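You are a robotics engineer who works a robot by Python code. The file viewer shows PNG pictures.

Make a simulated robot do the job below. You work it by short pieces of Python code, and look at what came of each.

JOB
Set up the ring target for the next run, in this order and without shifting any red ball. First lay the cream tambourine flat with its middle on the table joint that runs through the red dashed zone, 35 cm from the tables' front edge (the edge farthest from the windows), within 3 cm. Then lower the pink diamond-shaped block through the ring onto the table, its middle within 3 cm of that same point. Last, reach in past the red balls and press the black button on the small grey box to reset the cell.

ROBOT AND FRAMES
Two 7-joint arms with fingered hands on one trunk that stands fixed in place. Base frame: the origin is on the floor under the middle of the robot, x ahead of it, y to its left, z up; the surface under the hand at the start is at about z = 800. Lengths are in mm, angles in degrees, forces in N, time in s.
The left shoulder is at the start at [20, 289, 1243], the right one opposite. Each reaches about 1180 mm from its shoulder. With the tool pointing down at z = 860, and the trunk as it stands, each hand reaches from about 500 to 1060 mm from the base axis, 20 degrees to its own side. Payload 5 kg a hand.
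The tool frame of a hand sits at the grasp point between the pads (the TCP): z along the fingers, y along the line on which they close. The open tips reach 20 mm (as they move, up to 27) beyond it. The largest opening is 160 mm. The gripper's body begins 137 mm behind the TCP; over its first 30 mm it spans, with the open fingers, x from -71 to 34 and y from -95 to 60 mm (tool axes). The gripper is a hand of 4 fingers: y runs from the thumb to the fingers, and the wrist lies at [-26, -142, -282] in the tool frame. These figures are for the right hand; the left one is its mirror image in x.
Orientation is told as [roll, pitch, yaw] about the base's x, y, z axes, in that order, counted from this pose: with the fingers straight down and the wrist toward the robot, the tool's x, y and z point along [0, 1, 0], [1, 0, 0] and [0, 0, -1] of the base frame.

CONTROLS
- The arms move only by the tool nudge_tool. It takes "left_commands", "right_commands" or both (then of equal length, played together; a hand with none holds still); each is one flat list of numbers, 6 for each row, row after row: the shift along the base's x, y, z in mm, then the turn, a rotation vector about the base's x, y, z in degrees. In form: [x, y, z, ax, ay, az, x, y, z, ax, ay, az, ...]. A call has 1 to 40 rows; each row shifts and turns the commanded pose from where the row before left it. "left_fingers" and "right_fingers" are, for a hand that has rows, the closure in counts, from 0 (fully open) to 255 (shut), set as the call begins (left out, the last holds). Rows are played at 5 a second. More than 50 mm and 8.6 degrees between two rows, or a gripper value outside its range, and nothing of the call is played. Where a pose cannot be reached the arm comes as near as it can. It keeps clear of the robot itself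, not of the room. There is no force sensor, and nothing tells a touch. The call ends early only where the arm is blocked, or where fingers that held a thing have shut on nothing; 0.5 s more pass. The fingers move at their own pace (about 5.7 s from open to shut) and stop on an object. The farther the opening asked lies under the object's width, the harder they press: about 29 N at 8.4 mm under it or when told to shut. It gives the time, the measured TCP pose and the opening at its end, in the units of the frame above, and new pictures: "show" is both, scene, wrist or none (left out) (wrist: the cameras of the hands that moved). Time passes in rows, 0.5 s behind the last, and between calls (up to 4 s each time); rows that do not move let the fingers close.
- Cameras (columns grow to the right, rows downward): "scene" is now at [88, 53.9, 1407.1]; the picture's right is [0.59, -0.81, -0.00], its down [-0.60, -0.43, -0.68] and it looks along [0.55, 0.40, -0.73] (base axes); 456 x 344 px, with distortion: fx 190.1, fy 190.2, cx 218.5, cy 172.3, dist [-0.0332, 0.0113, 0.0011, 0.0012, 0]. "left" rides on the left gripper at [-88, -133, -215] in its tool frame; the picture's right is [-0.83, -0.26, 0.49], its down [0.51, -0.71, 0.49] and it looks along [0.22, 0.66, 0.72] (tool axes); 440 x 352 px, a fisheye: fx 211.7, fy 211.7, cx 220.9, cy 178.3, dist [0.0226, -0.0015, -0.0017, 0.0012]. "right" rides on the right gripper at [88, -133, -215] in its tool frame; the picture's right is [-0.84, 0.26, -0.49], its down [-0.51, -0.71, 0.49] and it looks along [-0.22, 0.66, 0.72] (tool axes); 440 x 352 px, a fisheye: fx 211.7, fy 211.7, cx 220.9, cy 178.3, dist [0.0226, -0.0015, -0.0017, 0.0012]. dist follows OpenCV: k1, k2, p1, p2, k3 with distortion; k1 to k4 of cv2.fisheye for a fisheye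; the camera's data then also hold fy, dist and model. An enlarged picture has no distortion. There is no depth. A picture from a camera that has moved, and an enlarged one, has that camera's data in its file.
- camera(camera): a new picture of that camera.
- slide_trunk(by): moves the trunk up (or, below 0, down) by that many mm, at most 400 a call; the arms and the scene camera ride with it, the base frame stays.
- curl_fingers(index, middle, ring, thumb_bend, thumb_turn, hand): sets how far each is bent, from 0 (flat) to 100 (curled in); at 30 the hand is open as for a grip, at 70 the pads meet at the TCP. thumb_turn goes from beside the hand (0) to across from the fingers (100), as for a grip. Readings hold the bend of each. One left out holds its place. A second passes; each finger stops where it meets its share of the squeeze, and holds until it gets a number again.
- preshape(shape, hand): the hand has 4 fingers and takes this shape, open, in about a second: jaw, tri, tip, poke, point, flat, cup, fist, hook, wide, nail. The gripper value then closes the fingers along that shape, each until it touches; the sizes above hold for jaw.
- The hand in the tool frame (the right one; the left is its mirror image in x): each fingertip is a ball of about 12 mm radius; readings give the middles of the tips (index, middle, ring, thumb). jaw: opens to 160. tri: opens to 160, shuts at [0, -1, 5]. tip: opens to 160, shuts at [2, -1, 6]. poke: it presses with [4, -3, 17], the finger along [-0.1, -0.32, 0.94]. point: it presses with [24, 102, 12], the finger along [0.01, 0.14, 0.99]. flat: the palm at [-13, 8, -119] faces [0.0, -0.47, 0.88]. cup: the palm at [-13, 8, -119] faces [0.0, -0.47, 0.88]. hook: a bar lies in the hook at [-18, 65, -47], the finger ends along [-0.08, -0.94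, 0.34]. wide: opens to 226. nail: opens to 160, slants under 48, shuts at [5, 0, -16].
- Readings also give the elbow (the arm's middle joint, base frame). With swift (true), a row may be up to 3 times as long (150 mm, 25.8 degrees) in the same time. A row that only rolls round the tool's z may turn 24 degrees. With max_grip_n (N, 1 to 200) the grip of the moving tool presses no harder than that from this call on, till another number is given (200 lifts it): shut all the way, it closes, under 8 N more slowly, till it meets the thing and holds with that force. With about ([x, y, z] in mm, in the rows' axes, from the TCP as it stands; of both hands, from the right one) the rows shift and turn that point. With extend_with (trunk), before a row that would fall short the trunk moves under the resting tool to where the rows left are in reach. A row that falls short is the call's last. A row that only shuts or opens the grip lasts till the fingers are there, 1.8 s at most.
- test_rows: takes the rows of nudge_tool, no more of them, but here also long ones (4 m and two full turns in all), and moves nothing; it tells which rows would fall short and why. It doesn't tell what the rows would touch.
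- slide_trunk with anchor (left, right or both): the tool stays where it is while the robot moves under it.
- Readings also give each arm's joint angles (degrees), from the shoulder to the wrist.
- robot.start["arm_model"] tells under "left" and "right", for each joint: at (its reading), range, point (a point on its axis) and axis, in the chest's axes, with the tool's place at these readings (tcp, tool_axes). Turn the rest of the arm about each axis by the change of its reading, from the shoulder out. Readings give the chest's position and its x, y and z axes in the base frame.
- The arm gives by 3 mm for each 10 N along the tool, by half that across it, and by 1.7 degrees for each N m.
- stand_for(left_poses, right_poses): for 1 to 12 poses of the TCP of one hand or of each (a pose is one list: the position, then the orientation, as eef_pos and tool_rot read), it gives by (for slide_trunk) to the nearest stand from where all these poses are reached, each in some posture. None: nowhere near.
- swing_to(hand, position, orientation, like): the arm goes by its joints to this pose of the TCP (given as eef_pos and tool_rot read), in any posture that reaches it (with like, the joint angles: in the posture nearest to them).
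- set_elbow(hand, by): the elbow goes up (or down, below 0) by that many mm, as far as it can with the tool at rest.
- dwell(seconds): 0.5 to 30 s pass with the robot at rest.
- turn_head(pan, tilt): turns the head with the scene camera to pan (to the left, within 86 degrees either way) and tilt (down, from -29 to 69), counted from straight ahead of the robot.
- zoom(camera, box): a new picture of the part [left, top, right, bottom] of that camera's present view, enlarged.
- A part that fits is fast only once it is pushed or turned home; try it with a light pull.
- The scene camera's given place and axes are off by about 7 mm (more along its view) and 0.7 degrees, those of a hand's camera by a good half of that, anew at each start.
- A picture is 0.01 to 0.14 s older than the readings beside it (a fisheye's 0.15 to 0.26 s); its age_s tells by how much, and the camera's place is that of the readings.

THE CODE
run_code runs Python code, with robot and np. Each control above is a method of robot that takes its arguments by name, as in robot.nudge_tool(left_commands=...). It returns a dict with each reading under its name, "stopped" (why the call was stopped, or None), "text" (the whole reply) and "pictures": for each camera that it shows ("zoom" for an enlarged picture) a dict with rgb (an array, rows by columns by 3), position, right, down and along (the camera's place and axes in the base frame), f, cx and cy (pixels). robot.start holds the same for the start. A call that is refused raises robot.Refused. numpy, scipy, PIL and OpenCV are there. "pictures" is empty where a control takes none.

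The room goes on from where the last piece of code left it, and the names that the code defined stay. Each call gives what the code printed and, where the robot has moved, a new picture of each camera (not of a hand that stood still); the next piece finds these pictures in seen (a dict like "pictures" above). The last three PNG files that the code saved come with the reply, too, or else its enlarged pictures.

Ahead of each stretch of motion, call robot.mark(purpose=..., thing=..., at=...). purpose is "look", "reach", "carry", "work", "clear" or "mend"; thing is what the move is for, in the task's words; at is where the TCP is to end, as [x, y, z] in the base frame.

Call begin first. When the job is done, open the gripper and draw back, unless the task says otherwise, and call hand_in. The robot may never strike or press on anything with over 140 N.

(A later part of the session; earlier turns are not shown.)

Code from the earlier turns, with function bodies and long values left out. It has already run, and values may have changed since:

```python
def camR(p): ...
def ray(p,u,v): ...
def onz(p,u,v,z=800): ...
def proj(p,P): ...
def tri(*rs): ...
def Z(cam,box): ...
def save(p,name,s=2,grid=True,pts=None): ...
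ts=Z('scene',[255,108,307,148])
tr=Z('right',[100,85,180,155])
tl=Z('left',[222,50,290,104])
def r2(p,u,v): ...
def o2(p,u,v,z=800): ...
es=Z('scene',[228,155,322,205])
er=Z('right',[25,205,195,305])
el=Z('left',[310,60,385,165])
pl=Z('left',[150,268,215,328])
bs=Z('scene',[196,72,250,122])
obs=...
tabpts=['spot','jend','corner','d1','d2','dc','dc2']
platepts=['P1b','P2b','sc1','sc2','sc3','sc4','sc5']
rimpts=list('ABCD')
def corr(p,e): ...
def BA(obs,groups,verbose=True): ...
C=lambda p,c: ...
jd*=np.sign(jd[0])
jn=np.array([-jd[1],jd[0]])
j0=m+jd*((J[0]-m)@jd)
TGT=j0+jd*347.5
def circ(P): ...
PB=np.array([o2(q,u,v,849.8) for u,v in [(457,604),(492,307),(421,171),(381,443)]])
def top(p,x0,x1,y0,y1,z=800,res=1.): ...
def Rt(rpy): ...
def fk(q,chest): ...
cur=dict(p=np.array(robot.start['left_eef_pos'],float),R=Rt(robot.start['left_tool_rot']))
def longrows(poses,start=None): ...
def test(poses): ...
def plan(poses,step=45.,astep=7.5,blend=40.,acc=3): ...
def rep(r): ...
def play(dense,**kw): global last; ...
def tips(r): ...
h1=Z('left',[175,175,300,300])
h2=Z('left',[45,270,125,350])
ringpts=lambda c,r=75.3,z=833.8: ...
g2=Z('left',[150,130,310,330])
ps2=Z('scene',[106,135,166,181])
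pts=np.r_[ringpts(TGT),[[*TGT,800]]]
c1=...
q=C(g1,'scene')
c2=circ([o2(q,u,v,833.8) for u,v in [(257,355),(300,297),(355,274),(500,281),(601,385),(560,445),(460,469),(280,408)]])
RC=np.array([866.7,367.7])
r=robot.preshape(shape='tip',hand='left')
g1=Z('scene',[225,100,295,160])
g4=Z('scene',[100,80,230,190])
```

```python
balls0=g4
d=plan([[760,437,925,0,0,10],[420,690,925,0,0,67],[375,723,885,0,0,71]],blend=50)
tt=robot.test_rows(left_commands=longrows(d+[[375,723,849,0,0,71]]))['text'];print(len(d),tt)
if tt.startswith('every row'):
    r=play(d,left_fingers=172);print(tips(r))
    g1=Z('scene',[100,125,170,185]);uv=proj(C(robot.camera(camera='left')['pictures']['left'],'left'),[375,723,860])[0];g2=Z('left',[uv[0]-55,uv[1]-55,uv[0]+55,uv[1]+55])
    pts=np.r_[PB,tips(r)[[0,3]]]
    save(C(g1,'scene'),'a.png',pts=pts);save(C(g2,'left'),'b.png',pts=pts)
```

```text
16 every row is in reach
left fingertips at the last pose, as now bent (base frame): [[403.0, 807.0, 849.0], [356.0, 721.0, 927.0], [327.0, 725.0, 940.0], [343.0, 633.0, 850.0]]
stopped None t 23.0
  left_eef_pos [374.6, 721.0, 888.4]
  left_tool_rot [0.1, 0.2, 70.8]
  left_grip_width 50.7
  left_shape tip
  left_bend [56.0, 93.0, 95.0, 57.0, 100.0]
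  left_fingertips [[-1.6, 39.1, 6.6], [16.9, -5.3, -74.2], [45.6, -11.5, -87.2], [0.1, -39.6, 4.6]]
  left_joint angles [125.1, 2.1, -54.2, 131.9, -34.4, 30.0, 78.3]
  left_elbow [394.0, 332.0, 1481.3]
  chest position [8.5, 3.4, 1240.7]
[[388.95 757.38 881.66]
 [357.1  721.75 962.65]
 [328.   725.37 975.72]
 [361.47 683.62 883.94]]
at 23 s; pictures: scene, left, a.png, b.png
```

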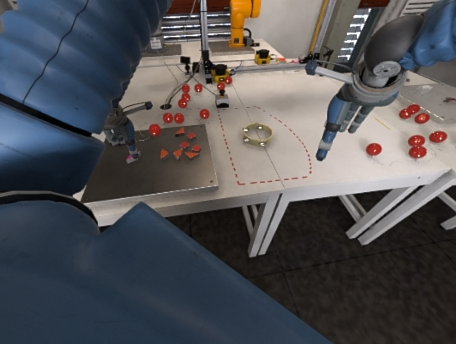

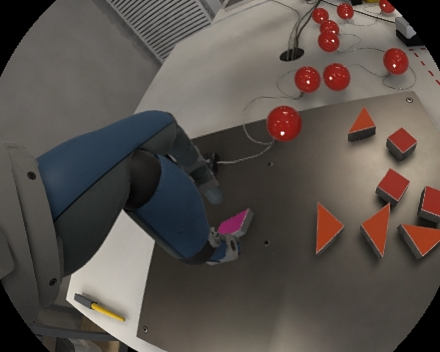

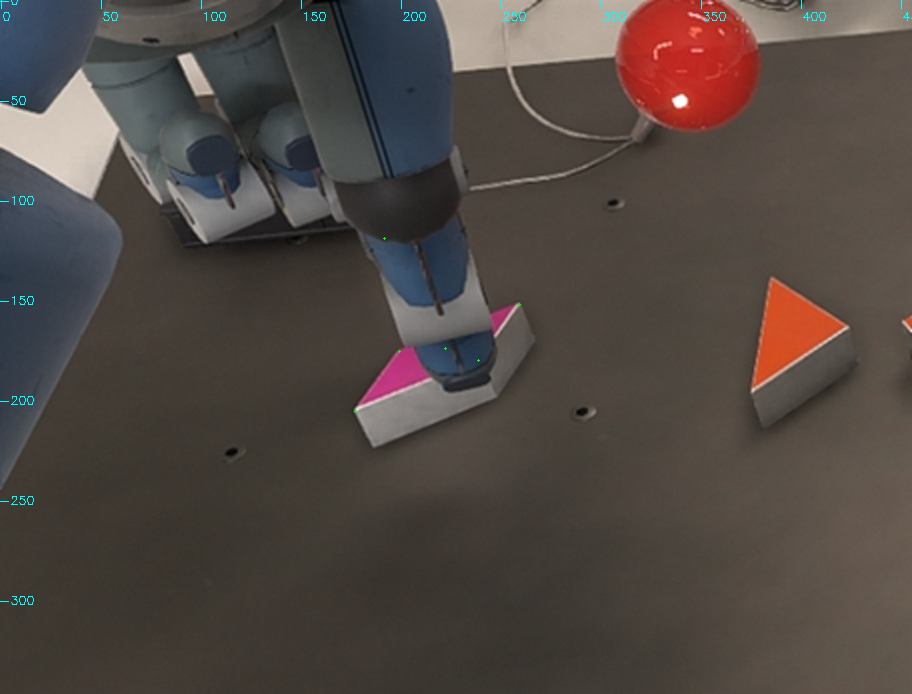

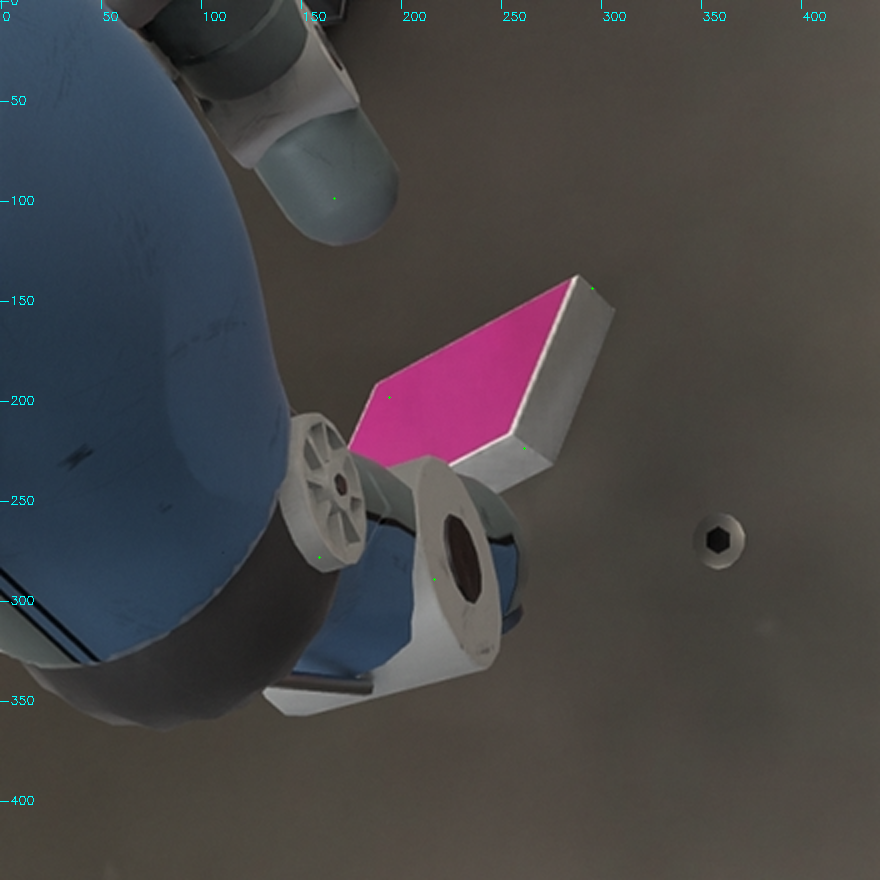

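```python
obs2=obs+[('P2','left',g2,512,434),('P2b','left',g2,553,464),('P4','left',g2,376,384),('P3','left',g2,578,275),('P3','left',pl,421,171),('P3','scene',g1,519,303),('P3','scene',ps2,514,246),('sc1','left',g2,719,541),('sc1','scene',g1,583,412),('P1','scene',g1,354,409),
('D','left',h1,630,394),('A','left',h1,178,198),('bx2','left',h2,678,141),('bx1','left',h2,617,257),('dc','left',h2,731,258),('btn','left',h2,568,185)]
E2,X2=BA(obs2,[tabpts,platepts,rimpts,['P1','P2','P3','P4'],['bx1','bx2','bx3']])
PB2=np.array([X2[k] for k in ('P1','P2','P3','P4')]);print(PB2.mean(0))
q=corr(g2,E2['left']);print(proj(q,tips(r)[0])*2+.5)
zz=PB2[:,2].mean();pp=np.array([o2(q,*uv,zz) for uv in [(512,434),(578,275),(376,384)]]);print(pp,(pp[0]+pp[2])/2)
```

```text
cost 18.723078451759342 {'scene': array([ 3.78, -4.1 ,  5.64,  0.01, -0.45,  0.27]), 'right': array([-0.01, -1.13,  1.89, -0.04,  0.29,  0.07]), 'left': array([ 1.39,  3.66, -7.16, -0.37, -0.62, -0.16])}
A [1064.42  322.64  833.58] [1.01 0.85 2.86]
B [997.52 374.1  833.67] [1.14 0.92 2.85]
C [926.24 329.72 833.63] [1.01 0.84 2.84]
D [943.26 248.29 833.76] [0.65 0.65 2.79]
P1 [334.54 726.49 849.9 ] [0.59 0.99 2.93]
P1b [334.4  726.73 830.24] [0.61 0.88 2.85]
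P2 [379.27 711.39 849.71] [0.55 0.73 2.9 ]
P2b [379.29 711.35 830.28] [0.54 0.63 2.84]
P3 [409.43 725.81 849.79] [0.6  0.84 2.92]
P4 [364.64 741.35 849.9 ] [0.55 0.85 2.9 ]
btn [1032.12  713.16  898.38] [1.05 1.76 2.87]
bx1 [992.   718.85 860.81] [0.86 1.5  2.83]
bx2 [1035.35  673.45  861.11] [0.94 1.46 2.84]
bx3 [1028.66  755.12  861.12] [1.58 1.83 2.87]
corner [535.7  279.99 799.48] [0.59 0.73 2.67]
d1 [739.68  65.74 799.58] [0.96 0.76 2.7 ]
d2 [647.11 171.01 799.36] [0.77 0.73 2.69]
dc [975.19 705.22 799.33] [0.93 1.3  2.7 ]
dc2 [1082.82  593.7   799.36] [1.63 1.29 2.72]
jend [630.44 121.11 799.11] [0.81 0.77 2.69]
led [1317.94  920.26  827.99] [7.4  6.64 4.8 ]
sc1 [393.36 676.83 830.31] [0.53 0.51 2.84]
sc2 [301.74 768.18 830.21] [0.65 1.01 2.85]
sc3 [408.67 976.71 830.24] [1.01 1.78 2.86]
sc4 [467.93 365.58 830.2 ] [0.67 0.69 2.81]
sc5 [738.49 640.52 830.24] [0.87 1.21 2.82]
spot [874.92 302.88 799.35] [0.89 0.74 2.72]
[371.97 726.26 849.82]
[[342.54 188.41]]
[[379.35 711.26 849.82]
 [409.47 725.77 849.82]
 [364.57 741.49 849.82]] [371.96 726.38 849.82]
at 23 s; pictures: none, as the robot has not moved
```

```python
E,X=E2,X2
r=play(plan([[371.5,728.5,847.3,0,0,71.2]],step=16,acc=2),left_fingers=188)
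print(tips(r))
hold=[list(cur['p'])+[0,0,71.2]]
r=play(hold,left_fingers=255,max_grip_n=12);print(tips(r))
g1=Z('scene',[100,125,170,185]);g2=Z('left',[170,165,280,275])
pts=np.r_[PB2,tips(r)[[0,3]]]
save(C(g1,'scene'),'a.png',pts=pts);save(C(g2,'left'),'b.png',pts=pts)
g5=Z('scene',[225,105,295,165]);g6=Z('right',[55,100,140,180]);save(C(g6,'right'),'c.png')
```

```text
stopped None t 24.3
  left_eef_pos [369.1, 725.5, 851.8]
  left_tool_rot [0.1, 0.0, 71.1]
  left_grip_width 40.6
  left_shape tip
  left_bend [59.0, 93.0, 95.0, 60.0, 100.0]
  left_fingertips [[-0.5, 33.1, 6.9], [15.6, -6.6, -73.7], [45.6, -11.5, -87.2], [0.3, -32.9, 4.6]]
  left_joint angles [119.4, 3.8, -52.7, 130.7, -29.8, 33.6, 77.2]
  left_elbow [416.6, 346.7, 1442.2]
  chest position [8.5, 3.3, 1240.7]
[[380.28 756.66 844.9 ]
 [352.32 724.27 925.53]
 [322.38 729.34 939.08]
 [358.15 694.47 847.2 ]]
stopped None t 26.1
  left_eef_pos [369.8, 725.2, 852.6]
  left_tool_rot [0.1, 0.0, 71.2]
  left_grip_width 20.2
  left_shape tip
  left_bend [64.0, 97.0, 99.0, 65.0, 100.0]
  left_fingertips [[-3.1, 22.1, 6.1], [15.5, -6.1, -84.4], [44.7, -10.9, -95.8], [0.2, -22.0, 4.5]]
  left_joint angles [119.3, 3.8, -52.7, 130.6, -29.7, 33.6, 77.3]
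  left_elbow [418.1, 349.2, 1442.3]
  chest position [8.4, 3.4, 1240.7]
[[379.85 745.13 846.49]
 [353.3  724.37 937.03]
 [324.13 729.23 948.48]
 [362.51 704.44 848.1 ]]
at 26 s; pictures: scene, left, a.png, b.png, c.png
```

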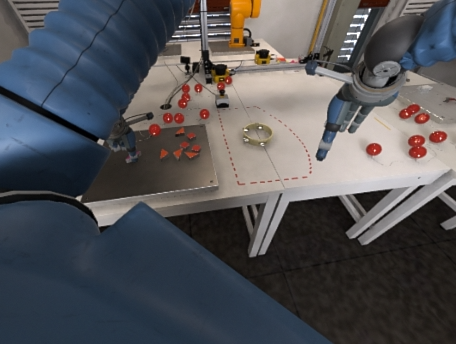

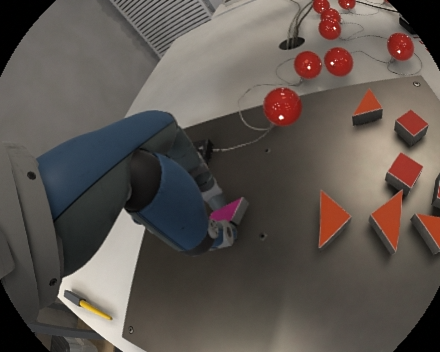

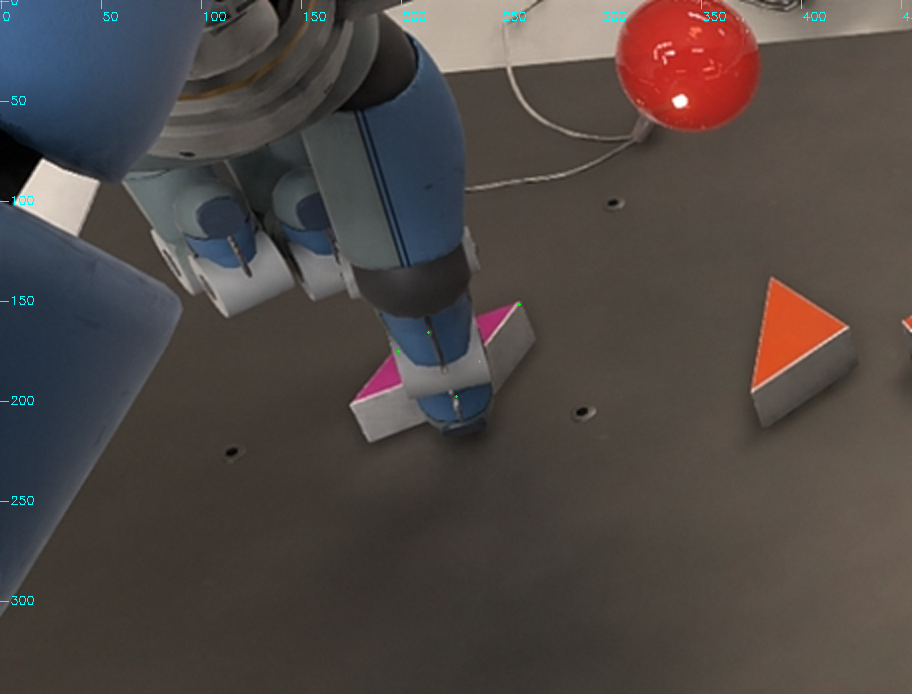

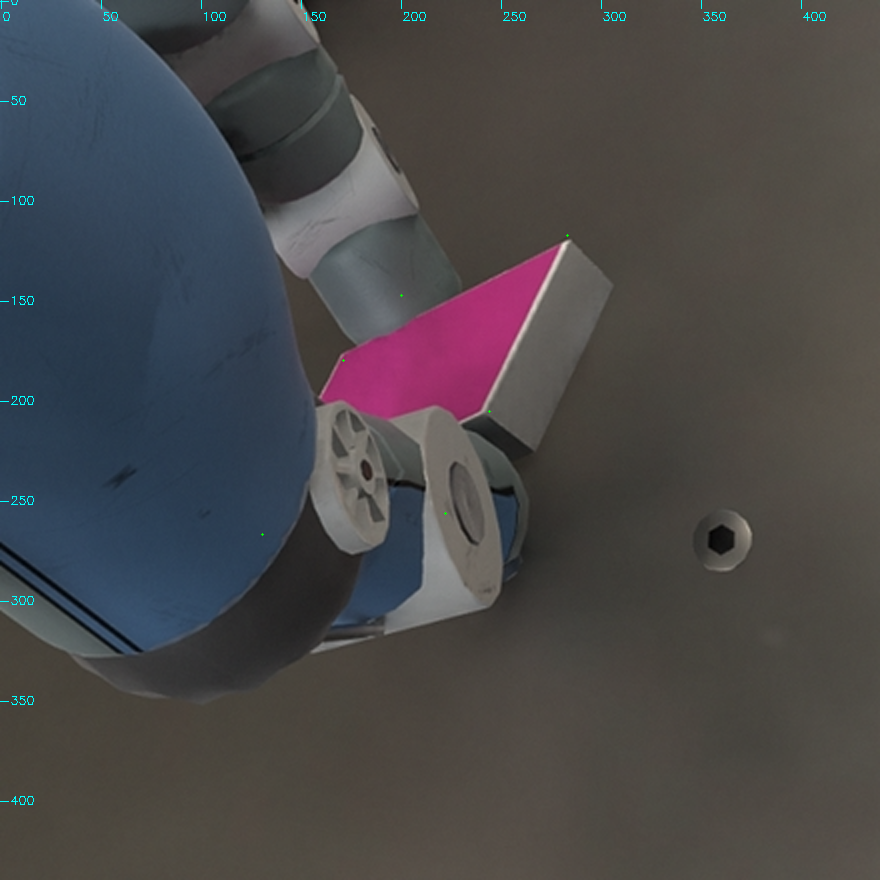

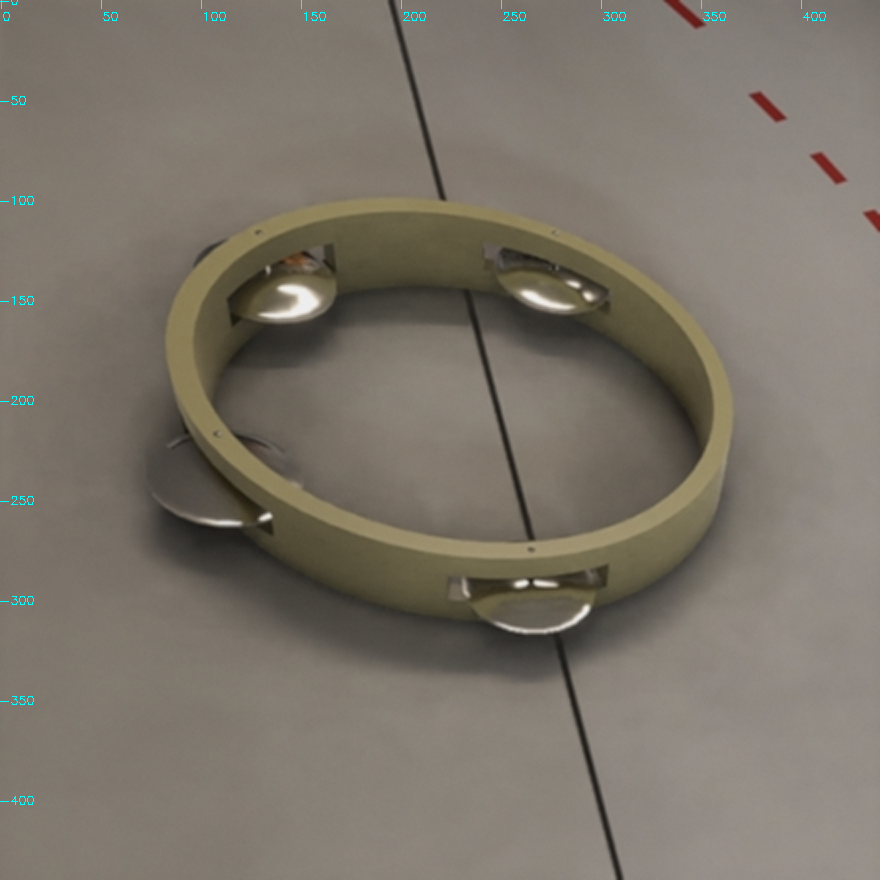

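```python
ZT=799.4
J=[o2(C(p,c),u,v,ZT) for p,c,u,v in [(es,'scene',549,427),(es,'scene',334,0),(ts,'scene',0,357),(ts,'scene',169,692),(bs,'scene',846,692),(bs,'scene',577,160),(er,'right',659,387),(er,'right',559,0),(tr,'right',102,878),(el,'left',0,469),(tl,'left',0,841),(tl,'left',878,753)]]
J=np.array(J)[:,:2];m=J.mean(0);jd=np.linalg.svd(J-m)[2][0];jd*=np.sign(jd[0]);jn=np.array([-jd[1],jd[0]]);j0=m+jd*((J[0]-m)@jd);TGT=j0+jd*347.8
pins=np.array([o2(C(g6,'right'),*uv,833.6) for uv in [(555,233),(258,232),(217,434),(531,550)]]);RC=circ(pins)[0][:2]
print(TGT,RC,np.degrees(np.arctan2(pins[:,1]-RC[1],pins[:,0]-RC[0])))
robot.mark(purpose='carry',thing='pink diamond-shaped block',at=[873,370,822])
r=play(plan([[371.5,728.5,880,0,0,71.2]],step=14,acc=3));print(tips(r))
g1=Z('scene',[100,125,170,185]);g2=Z('left',[170,165,280,275])
save(C(g1,'scene'),'a.png');save(C(g2,'left'),'b.png')
```

```text
[875.03 366.64] [870.48 371.73] [  17.44   87.14  157.23 -133.26]
stopped None t 27.7
  left_eef_pos [370.2, 725.6, 885.1]
  left_tool_rot [0.1, 0.1, 71.2]
  left_grip_width 20.2
  left_shape tip
  left_bend [64.0, 100.0, 100.0, 65.0, 100.0]
  left_fingertips [[-3.1, 22.1, 6.1], [15.5, -3.7, -92.3], [44.7, -7.2, -102.7], [0.2, -22.0, 4.5]]
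  left_joint angles [124.6, 2.9, -54.5, 131.6, -34.3, 30.4, 78.1]
  left_elbow [395.9, 340.9, 1480.1]
  chest position [8.4, 4.4, 1241.9]
[[380.24 745.52 878.96]
 [354.54 727.19 977.43]
 [325.79 733.3  987.89]
 [362.91 704.83 880.64]]
at 28 s; pictures: scene, left, a.png, b.png
```

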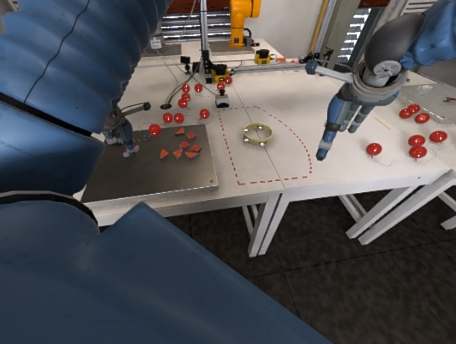

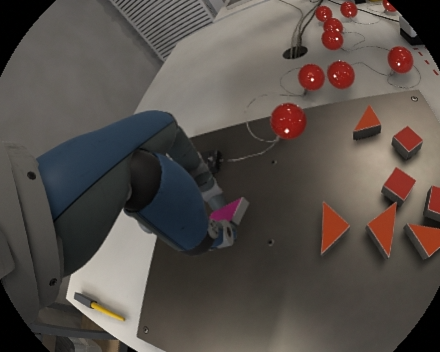

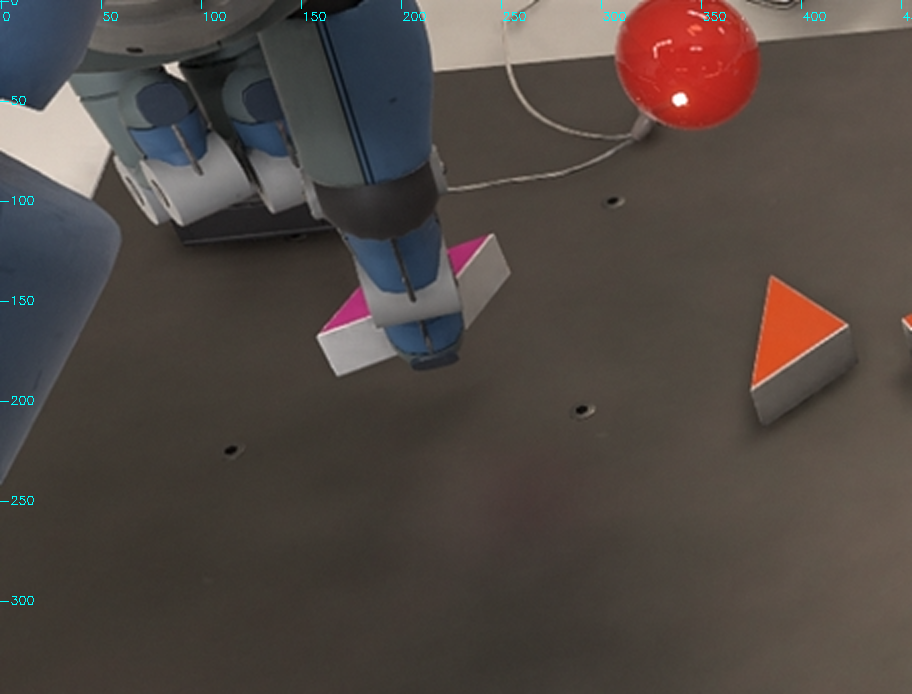

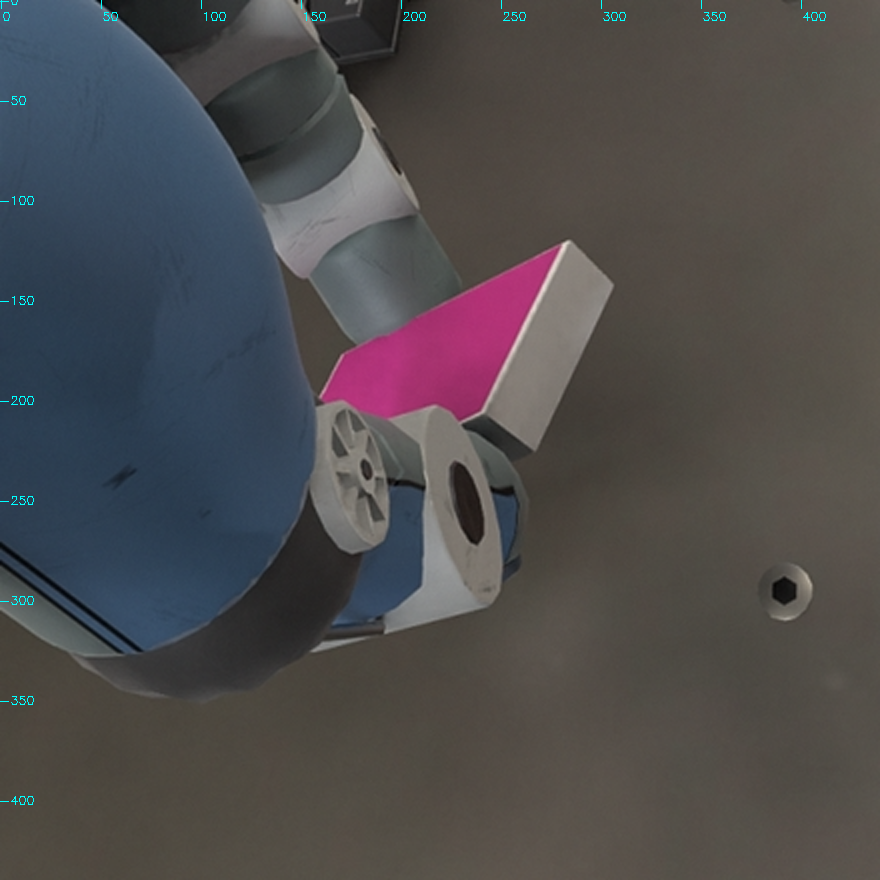

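```python
d=plan([[400,705,920,0,0,68],[850,389,915,0,0,17],[874,372,868,0,0,15]],step=40,blend=45,acc=3)
tt=robot.test_rows(left_commands=longrows(d+[[874,372,817,0,0,15]]))['text'];print(len(d),tt)
if tt.startswith('every row'):
    r=play(d);print(tips(r))
    g1=Z('scene',[225,100,295,160]);g2=Z('left',[165,155,305,295]);g3=Z('right',[45,80,145,175])
    pts=np.r_[ringpts(RC),[[*TGT,ZT]]]
    save(C(g1,'scene'),'a.png',pts=pts);save(C(g2,'left'),'b.png',pts=pts);save(C(g3,'right'),'c.png',pts=pts)
```

```text
19 every row is in reach
left fingertips at the last pose, as now bent (base frame): [[894.0, 373.0, 815.0], [864.0, 383.0, 913.0], [853.0, 412.0, 924.0], [851.0, 364.0, 817.0]]
stopped None t 32.0
  left_eef_pos [872.7, 370.1, 872.9]
  left_tool_rot [-0.2, 0.1, 14.8]
  left_grip_width 19.8
  left_shape tip
  left_bend [64.0, 100.0, 100.0, 65.0, 100.0]
  left_fingertips [[-3.1, 22.1, 6.1], [15.5, -3.7, -92.3], [45.5, -6.0, -102.9], [0.2, -22.0, 4.5]]
  left_joint angles [121.5, 7.3, 0.4, 79.1, -61.0, -9.7, 65.2]
  left_elbow [415.7, 343.9, 1447.4]
  chest position [9.5, 3.1, 1243.4]
[[894.85 372.72 866.77]
 [865.24 384.49 965.15]
 [855.36 412.95 975.65]
 [851.38 364.66 868.44]]
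at 32 s; pictures: scene, left, a.png, b.png, c.png
```

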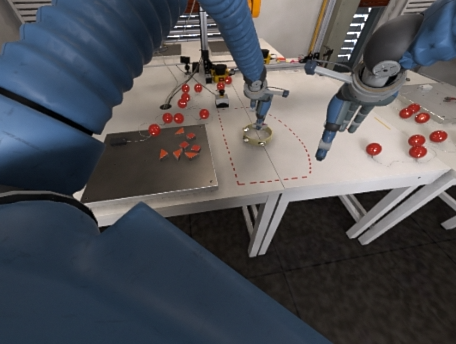

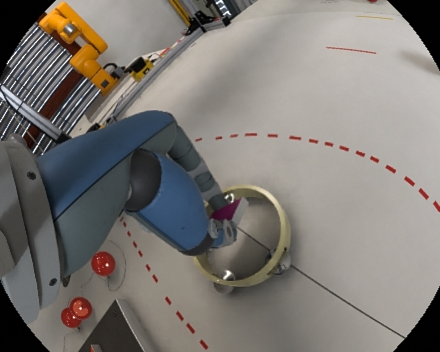

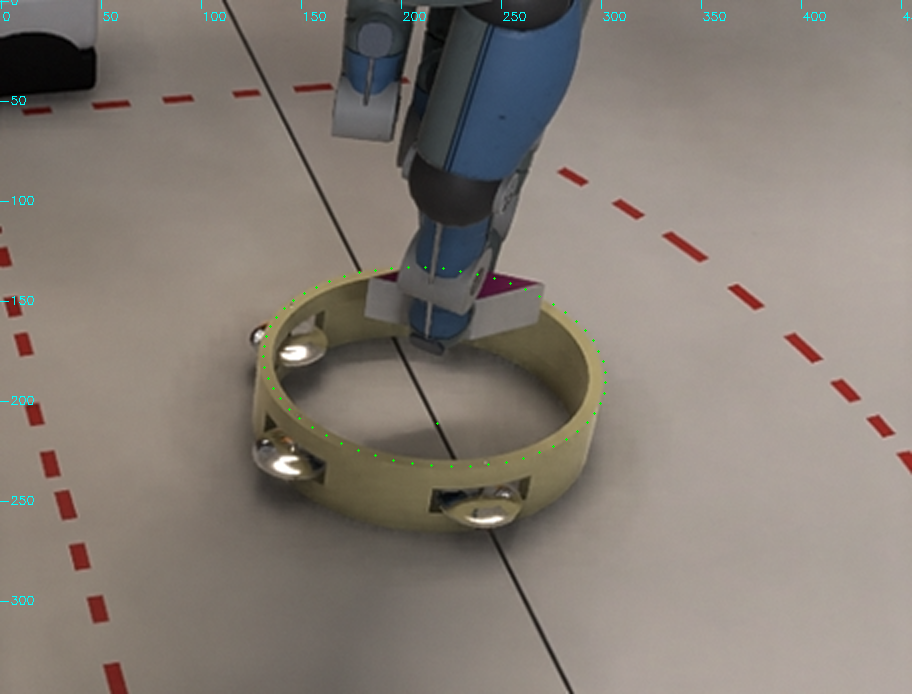

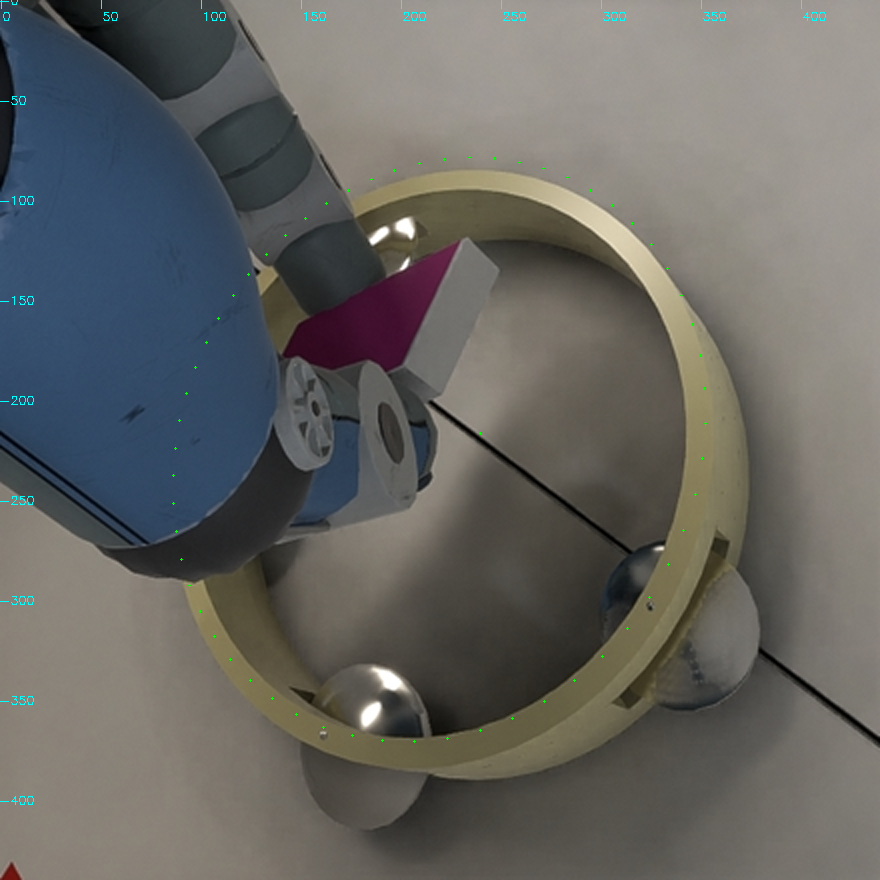

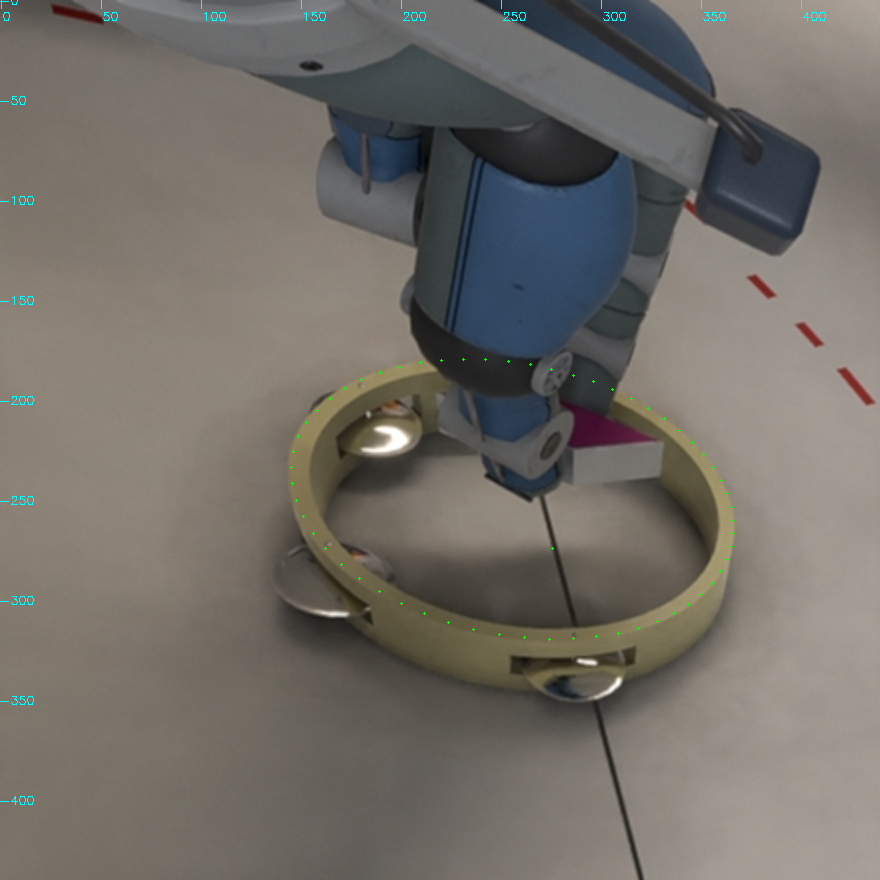

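```python
q=C(g2,'left');c1=circ([o2(q,u,v,833.6) for u,v in [(357,203),(470,170),(590,201),(690,320),(713,430),(690,560),(620,670),(520,745),(410,772),(300,742),(215,660),(187,590)]]);print(c1,(c1[0][:2]-j0)@jd,(c1[0][:2]-j0)@jn)
r=play(plan([[871,372,817.3,0,0,15]],step=16,acc=3));print(tips(r))
g1=Z('scene',[225,100,295,160]);g2=Z('left',[165,155,305,295]);g3=Z('right',[45,80,145,175])
pts=[[*TGT,ZT]]
save(C(g1,'scene'),'a.png',pts=pts);save(C(g2,'left'),'b.png',pts=pts);save(C(g3,'right'),'c.png',pts=pts)
```

```text
(array([865.08, 371.06,  75.42]), array([-0.6 ,  0.74,  0.35, -0.3 , -0.2 , -0.07, -0.35, -0.04,  0.53,  0.29,  0.23, -0.57])) 343.90557439617703 10.167607847385794
stopped None t 33.6
  left_eef_pos [869.5, 370.8, 822.5]
  left_tool_rot [-0.2, 0.1, 14.8]
  left_grip_width 19.8
  left_shape tip
  left_bend [64.0, 100.0, 100.0, 65.0, 100.0]
  left_fingertips [[-3.1, 22.1, 6.1], [15.5, -3.7, -92.3], [45.5, -6.0, -102.9], [0.2, -22.0, 4.5]]
  left_joint angles [116.6, 2.8, -5.6, 78.1, -59.1, -3.2, 69.3]
  left_elbow [437.1, 313.4, 1413.4]
  chest position [9.8, 3.0, 1243.4]
[[891.65 373.42 816.37]
 [862.04 385.19 914.75]
 [852.16 413.65 925.25]
 [848.18 365.36 818.04]]
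at 34 s; pictures: scene, left, a.png, b.png, c.png
```

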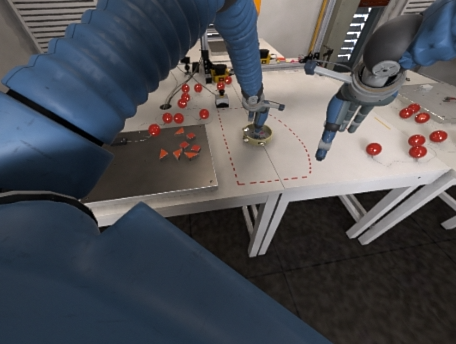

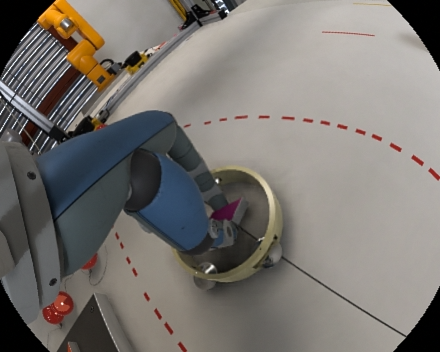

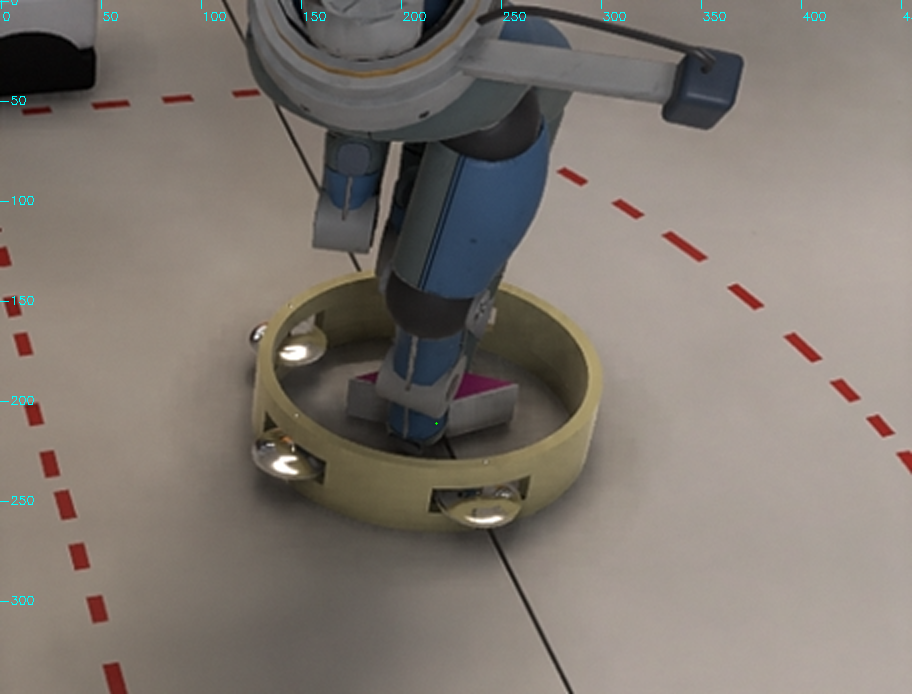

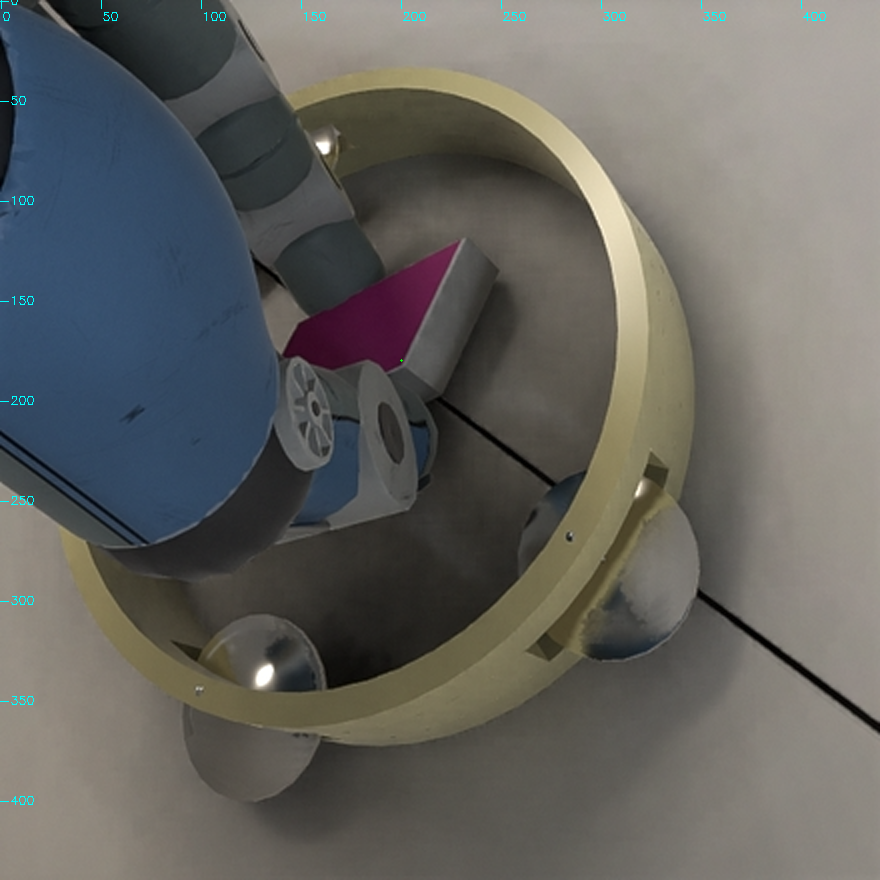

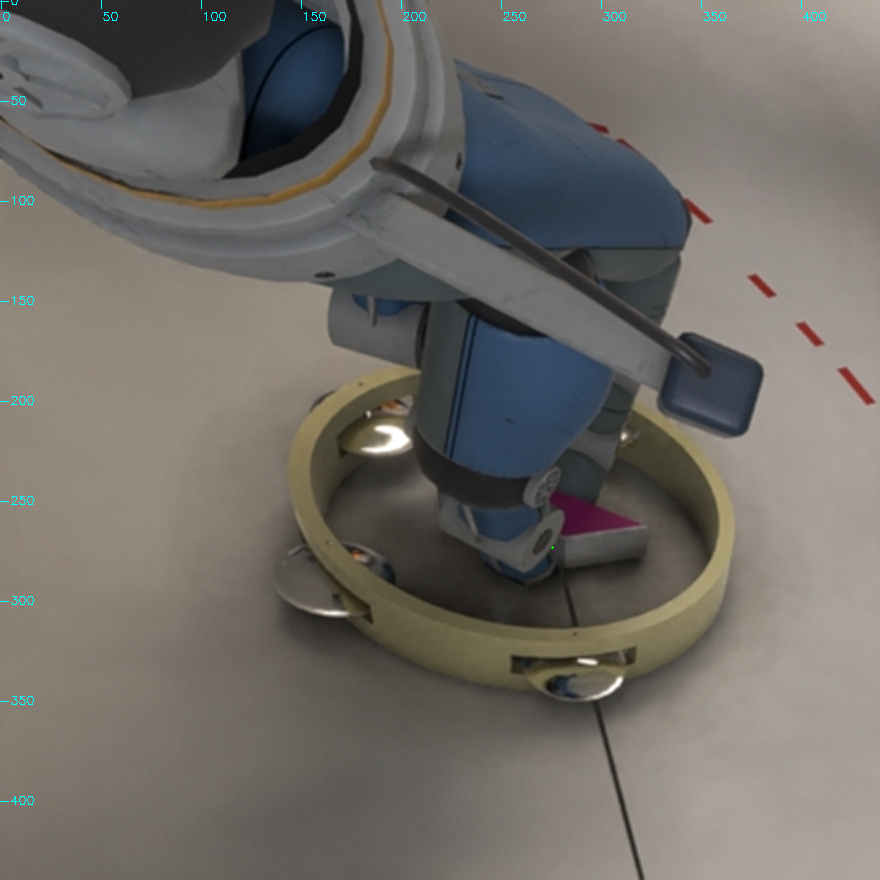

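```python
robot.mark(purpose='clear',thing='pink diamond-shaped block',at=[873,385,910])
r=play([[871,372,816.5,0,0,15]]*2,left_fingers=197);print(tips(r))
if r['left_grip_width']>30 and not r['stopped']:
    r=play(plan([[871,372,875,0,0,15],[874,390,912,0,-1,17]],step=30,blend=15,acc=3))
    robot.mark(purpose='reach',thing='black button on the small grey box',at=[934,676,920])
    r=robot.preshape(shape='point',hand='left');rep(r);print(tips(r))
g1=Z('scene',[225,105,295,165]);g2=Z('left',[165,175,305,315]);g3=Z('right',[55,100,140,180])
save(C(g1,'scene'),'a.png',pts=pts);save(C(g2,'left'),'b.png',pts=pts);save(C(g3,'right'),'c.png',pts=pts)
```

```text
stopped None t 36.1
  left_eef_pos [869.6, 370.8, 822.0]
  left_tool_rot [-0.1, 0.0, 14.8]
  left_grip_width 35.7
  left_shape tip
  left_bend [60.0, 93.0, 95.0, 61.0, 100.0]
  left_fingertips [[-2.1, 30.7, 6.4], [14.8, -5.7, -73.7], [44.7, -11.1, -87.1], [-0.4, -31.3, 5.6]]
  left_joint angles [116.7, 2.2, -6.3, 78.5, -58.8, -2.7, 69.8]
  left_elbow [432.5, 312.2, 1409.0]
  chest position [9.6, 2.9, 1243.4]
[[899.82 376.6  815.6 ]
 [860.28 383.78 895.67]
 [847.41 411.33 909.02]
 [839.44 362.41 816.4 ]]
stopped None t 37.9
  left_eef_pos [872.8, 388.3, 917.2]
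  left_tool_rot [-0.1, -1.1, 17.1]
  left_grip_width 35.8
  left_shape tip
  left_bend [60.0, 93.0, 95.0, 61.0, 100.0]
  left_fingertips [[-0.6, 31.2, 6.7], [14.8, -5.7, -73.7], [44.7, -11.1, -87.1], [-0.4, -31.3, 5.6]]
  left_joint angles [125.8, 9.1, 0.8, 81.1, -63.1, -12.2, 66.8]
  left_elbow [398.4, 355.9, 1474.8]
  chest position [10.9, 2.4, 1242.8]
stopped None t 39.5
  left_eef_pos [871.5, 387.4, 916.9]
  left_tool_rot [-0.1, -1.0, 17.1]
  left_grip_width 0.0
  left_shape point
  left_bend [27.0, 96.0, 98.0, 96.0, 59.0]
  left_fingertips [[-23.7, 103.0, -0.4], [18.2, -12.6, -81.0], [44.6, -16.2, -95.0], [-30.1, 51.8, -42.6]]
  left_joint angles [125.9, 9.0, 0.8, 81.3, -63.0, -12.2, 66.8]
  left_elbow [396.5, 360.6, 1473.6]
  chest position [10.8, 2.5, 1242.7]
[[ 976.89  395.03  919.14]
 [ 852.72  400.81  997.64]
 [ 841.27  424.94 1011.52]
 [ 929.12  373.71  960.45]]
at 39 s; pictures: scene, left, a.png, b.png, c.png
```

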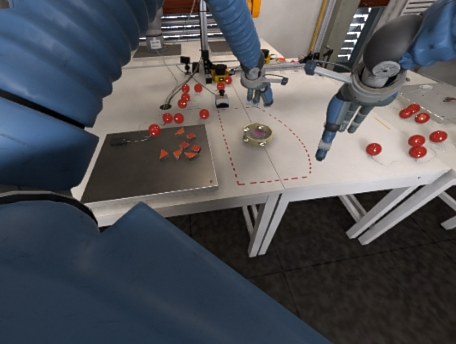

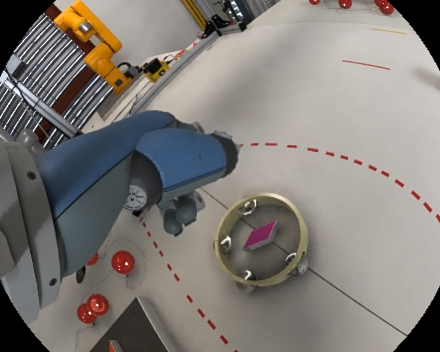

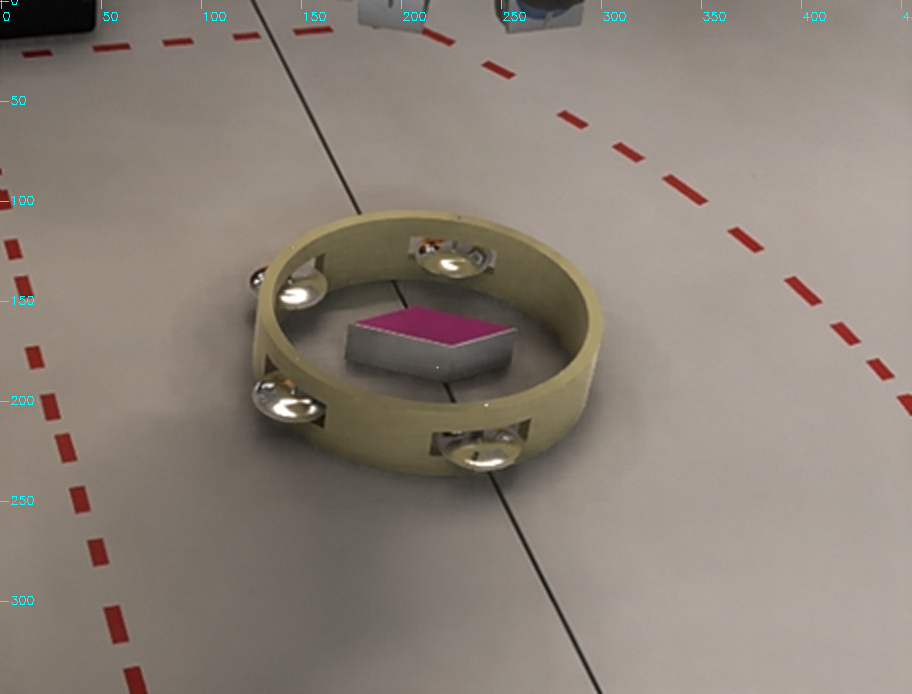

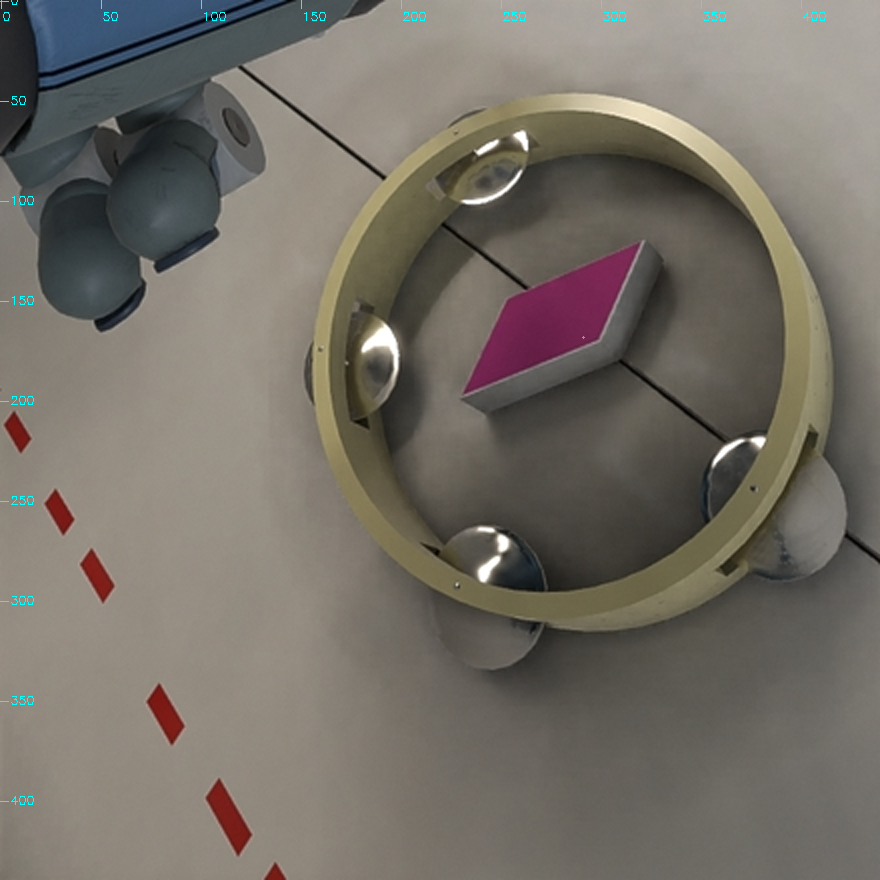

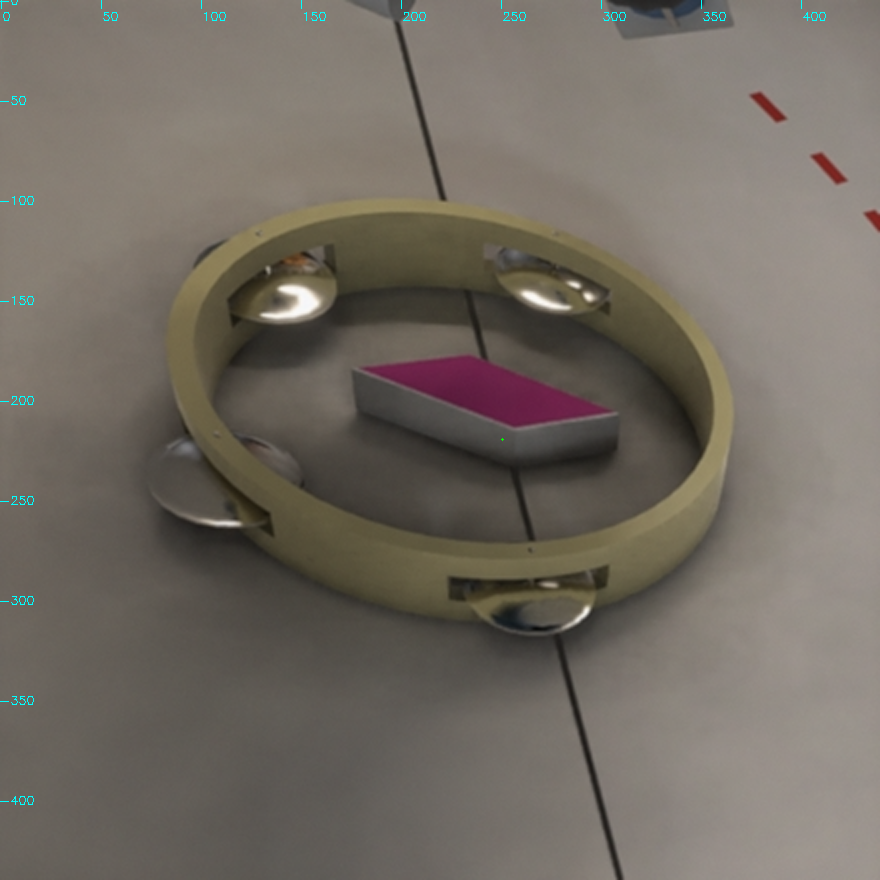

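```python
M3={'A2':[(459,217),(457,132),(555,233)],'B2':[(290,247),(320,349),(258,232)],'C2':[(296,357),(457,585),(217,434)],'D2':[(486,405),(753,488),(531,550)],
'Q1':[(348,323),(460,397),(352,368)],'Q2':[(451,346),(600,341),(515,429)],'Q3':[(517,329),(645,240),(619,412)],'Q4':[(414,306),(506,298),(472,354)]}
obs3=list(obs2)
for k,m_ in M3.items():
    for c,p,uv in zip(('scene','left','right'),(g1,g2,g3),m_): obs3.append((k,c,p,*uv))
E3,X3=BA(obs3,[tabpts,platepts,rimpts+['A2','B2','C2','D2'],['P1','P2','P3','P4'],['bx1','bx2','bx3'],['Q1','Q2','Q3','Q4']],verbose=False)
rc=circ([X3[k] for k in ('A2','B2','C2','D2')])[0][:2];bc=np.mean([X3['Q%d'%i] for i in (1,2,3,4)],0)
for n,c in (('ring',rc),('block',bc)): print(n,c,'from edge',(c[:2]-X3['jend'][:2])@jd+2.2,'off joint',(c[:2]-X3['jend'][:2])@jn)
print('btn',X3['btn'],(X3['bx2']+X3['bx3'])/2,'table',X3['spot'][2])
BT=np.array([1031.5,712.5,898.])
ori=[0,-6,30];tipoff=Rt(ori)@np.array([-23.7,103,-0.4]);bias=np.array([-1.5,-1.5,3.5])
def btnpose(h): return list(BT+[0,0,12+h]-tipoff-bias)+ori
print(btnpose(25),btnpose(-15))
btn0=Z('scene',[196,66,250,116]);save(btn0,'c.png')
d=plan([list(np.array(btnpose(50)[:3])+[-8,-35,0])+[0,-6,29],btnpose(22)],step=42,blend=40)
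tt=robot.test_rows(left_commands=longrows(d+[btnpose(-20)]))['text'];print(len(d),tt)
if tt.startswith('every row'):
    r=play(d);print(tips(r))
    g1=Z('scene',[196,66,250,116]);g3=Z('right',[25,10,90,70])
    pts=np.r_[[BT],tips(r)[:1]]
    save(C(g1,'scene'),'a.png',pts=pts);save(C(g3,'right'),'b.png',pts=pts)
```

```text
ring [869.75 370.32] from edge 348.6658760887159 off joint 7.804033429758554
block [875.54 369.25 818.83] from edge 352.00624474435784 off joint 2.944304569987969
btn [1031.85  711.53  898.32] [1031.33  712.37  861.19] table 798.3453802655029
[np.float64(932.4742434429396), np.float64(683.3278301508786), np.float64(920.3357595252844), 0, -6, 30] [np.float64(932.4742434429396), np.float64(683.3278301508786), np.float64(880.3357595252844), 0, -6, 30]
10 every row is in reach
left fingertips at the last pose, as now bent (base frame): [[1031.0, 712.0, 891.0], [903.0, 686.0, 959.0], [885.0, 708.0, 972.0], [986.0, 679.0, 928.0]]
stopped None t 42.3
  left_eef_pos [930.7, 682.1, 919.5]
  left_tool_rot [0.0, -5.8, 30.0]
  left_grip_width 0.0
  left_shape point
  left_bend [28.0, 100.0, 100.0, 99.0, 87.0]
  left_fingertips [[-24.2, 100.3, -0.4], [16.9, -10.9, -89.8], [45.4, -16.4, -97.8], [-28.7, 48.5, -42.8]]
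  left_joint angles [111.8, 31.4, 12.3, 49.5, -55.0, -23.9, 39.7]
  left_elbow [389.3, 514.0, 1356.7]
  chest position [10.6, 4.3, 1243.5]
[[1029.18  711.02  930.03]
 [ 905.    686.78 1007.74]
 [ 885.31  708.32 1015.14]
 [ 983.09  679.21  966.98]]
at 42 s; pictures: scene, left, c.png, a.png, b.png
```

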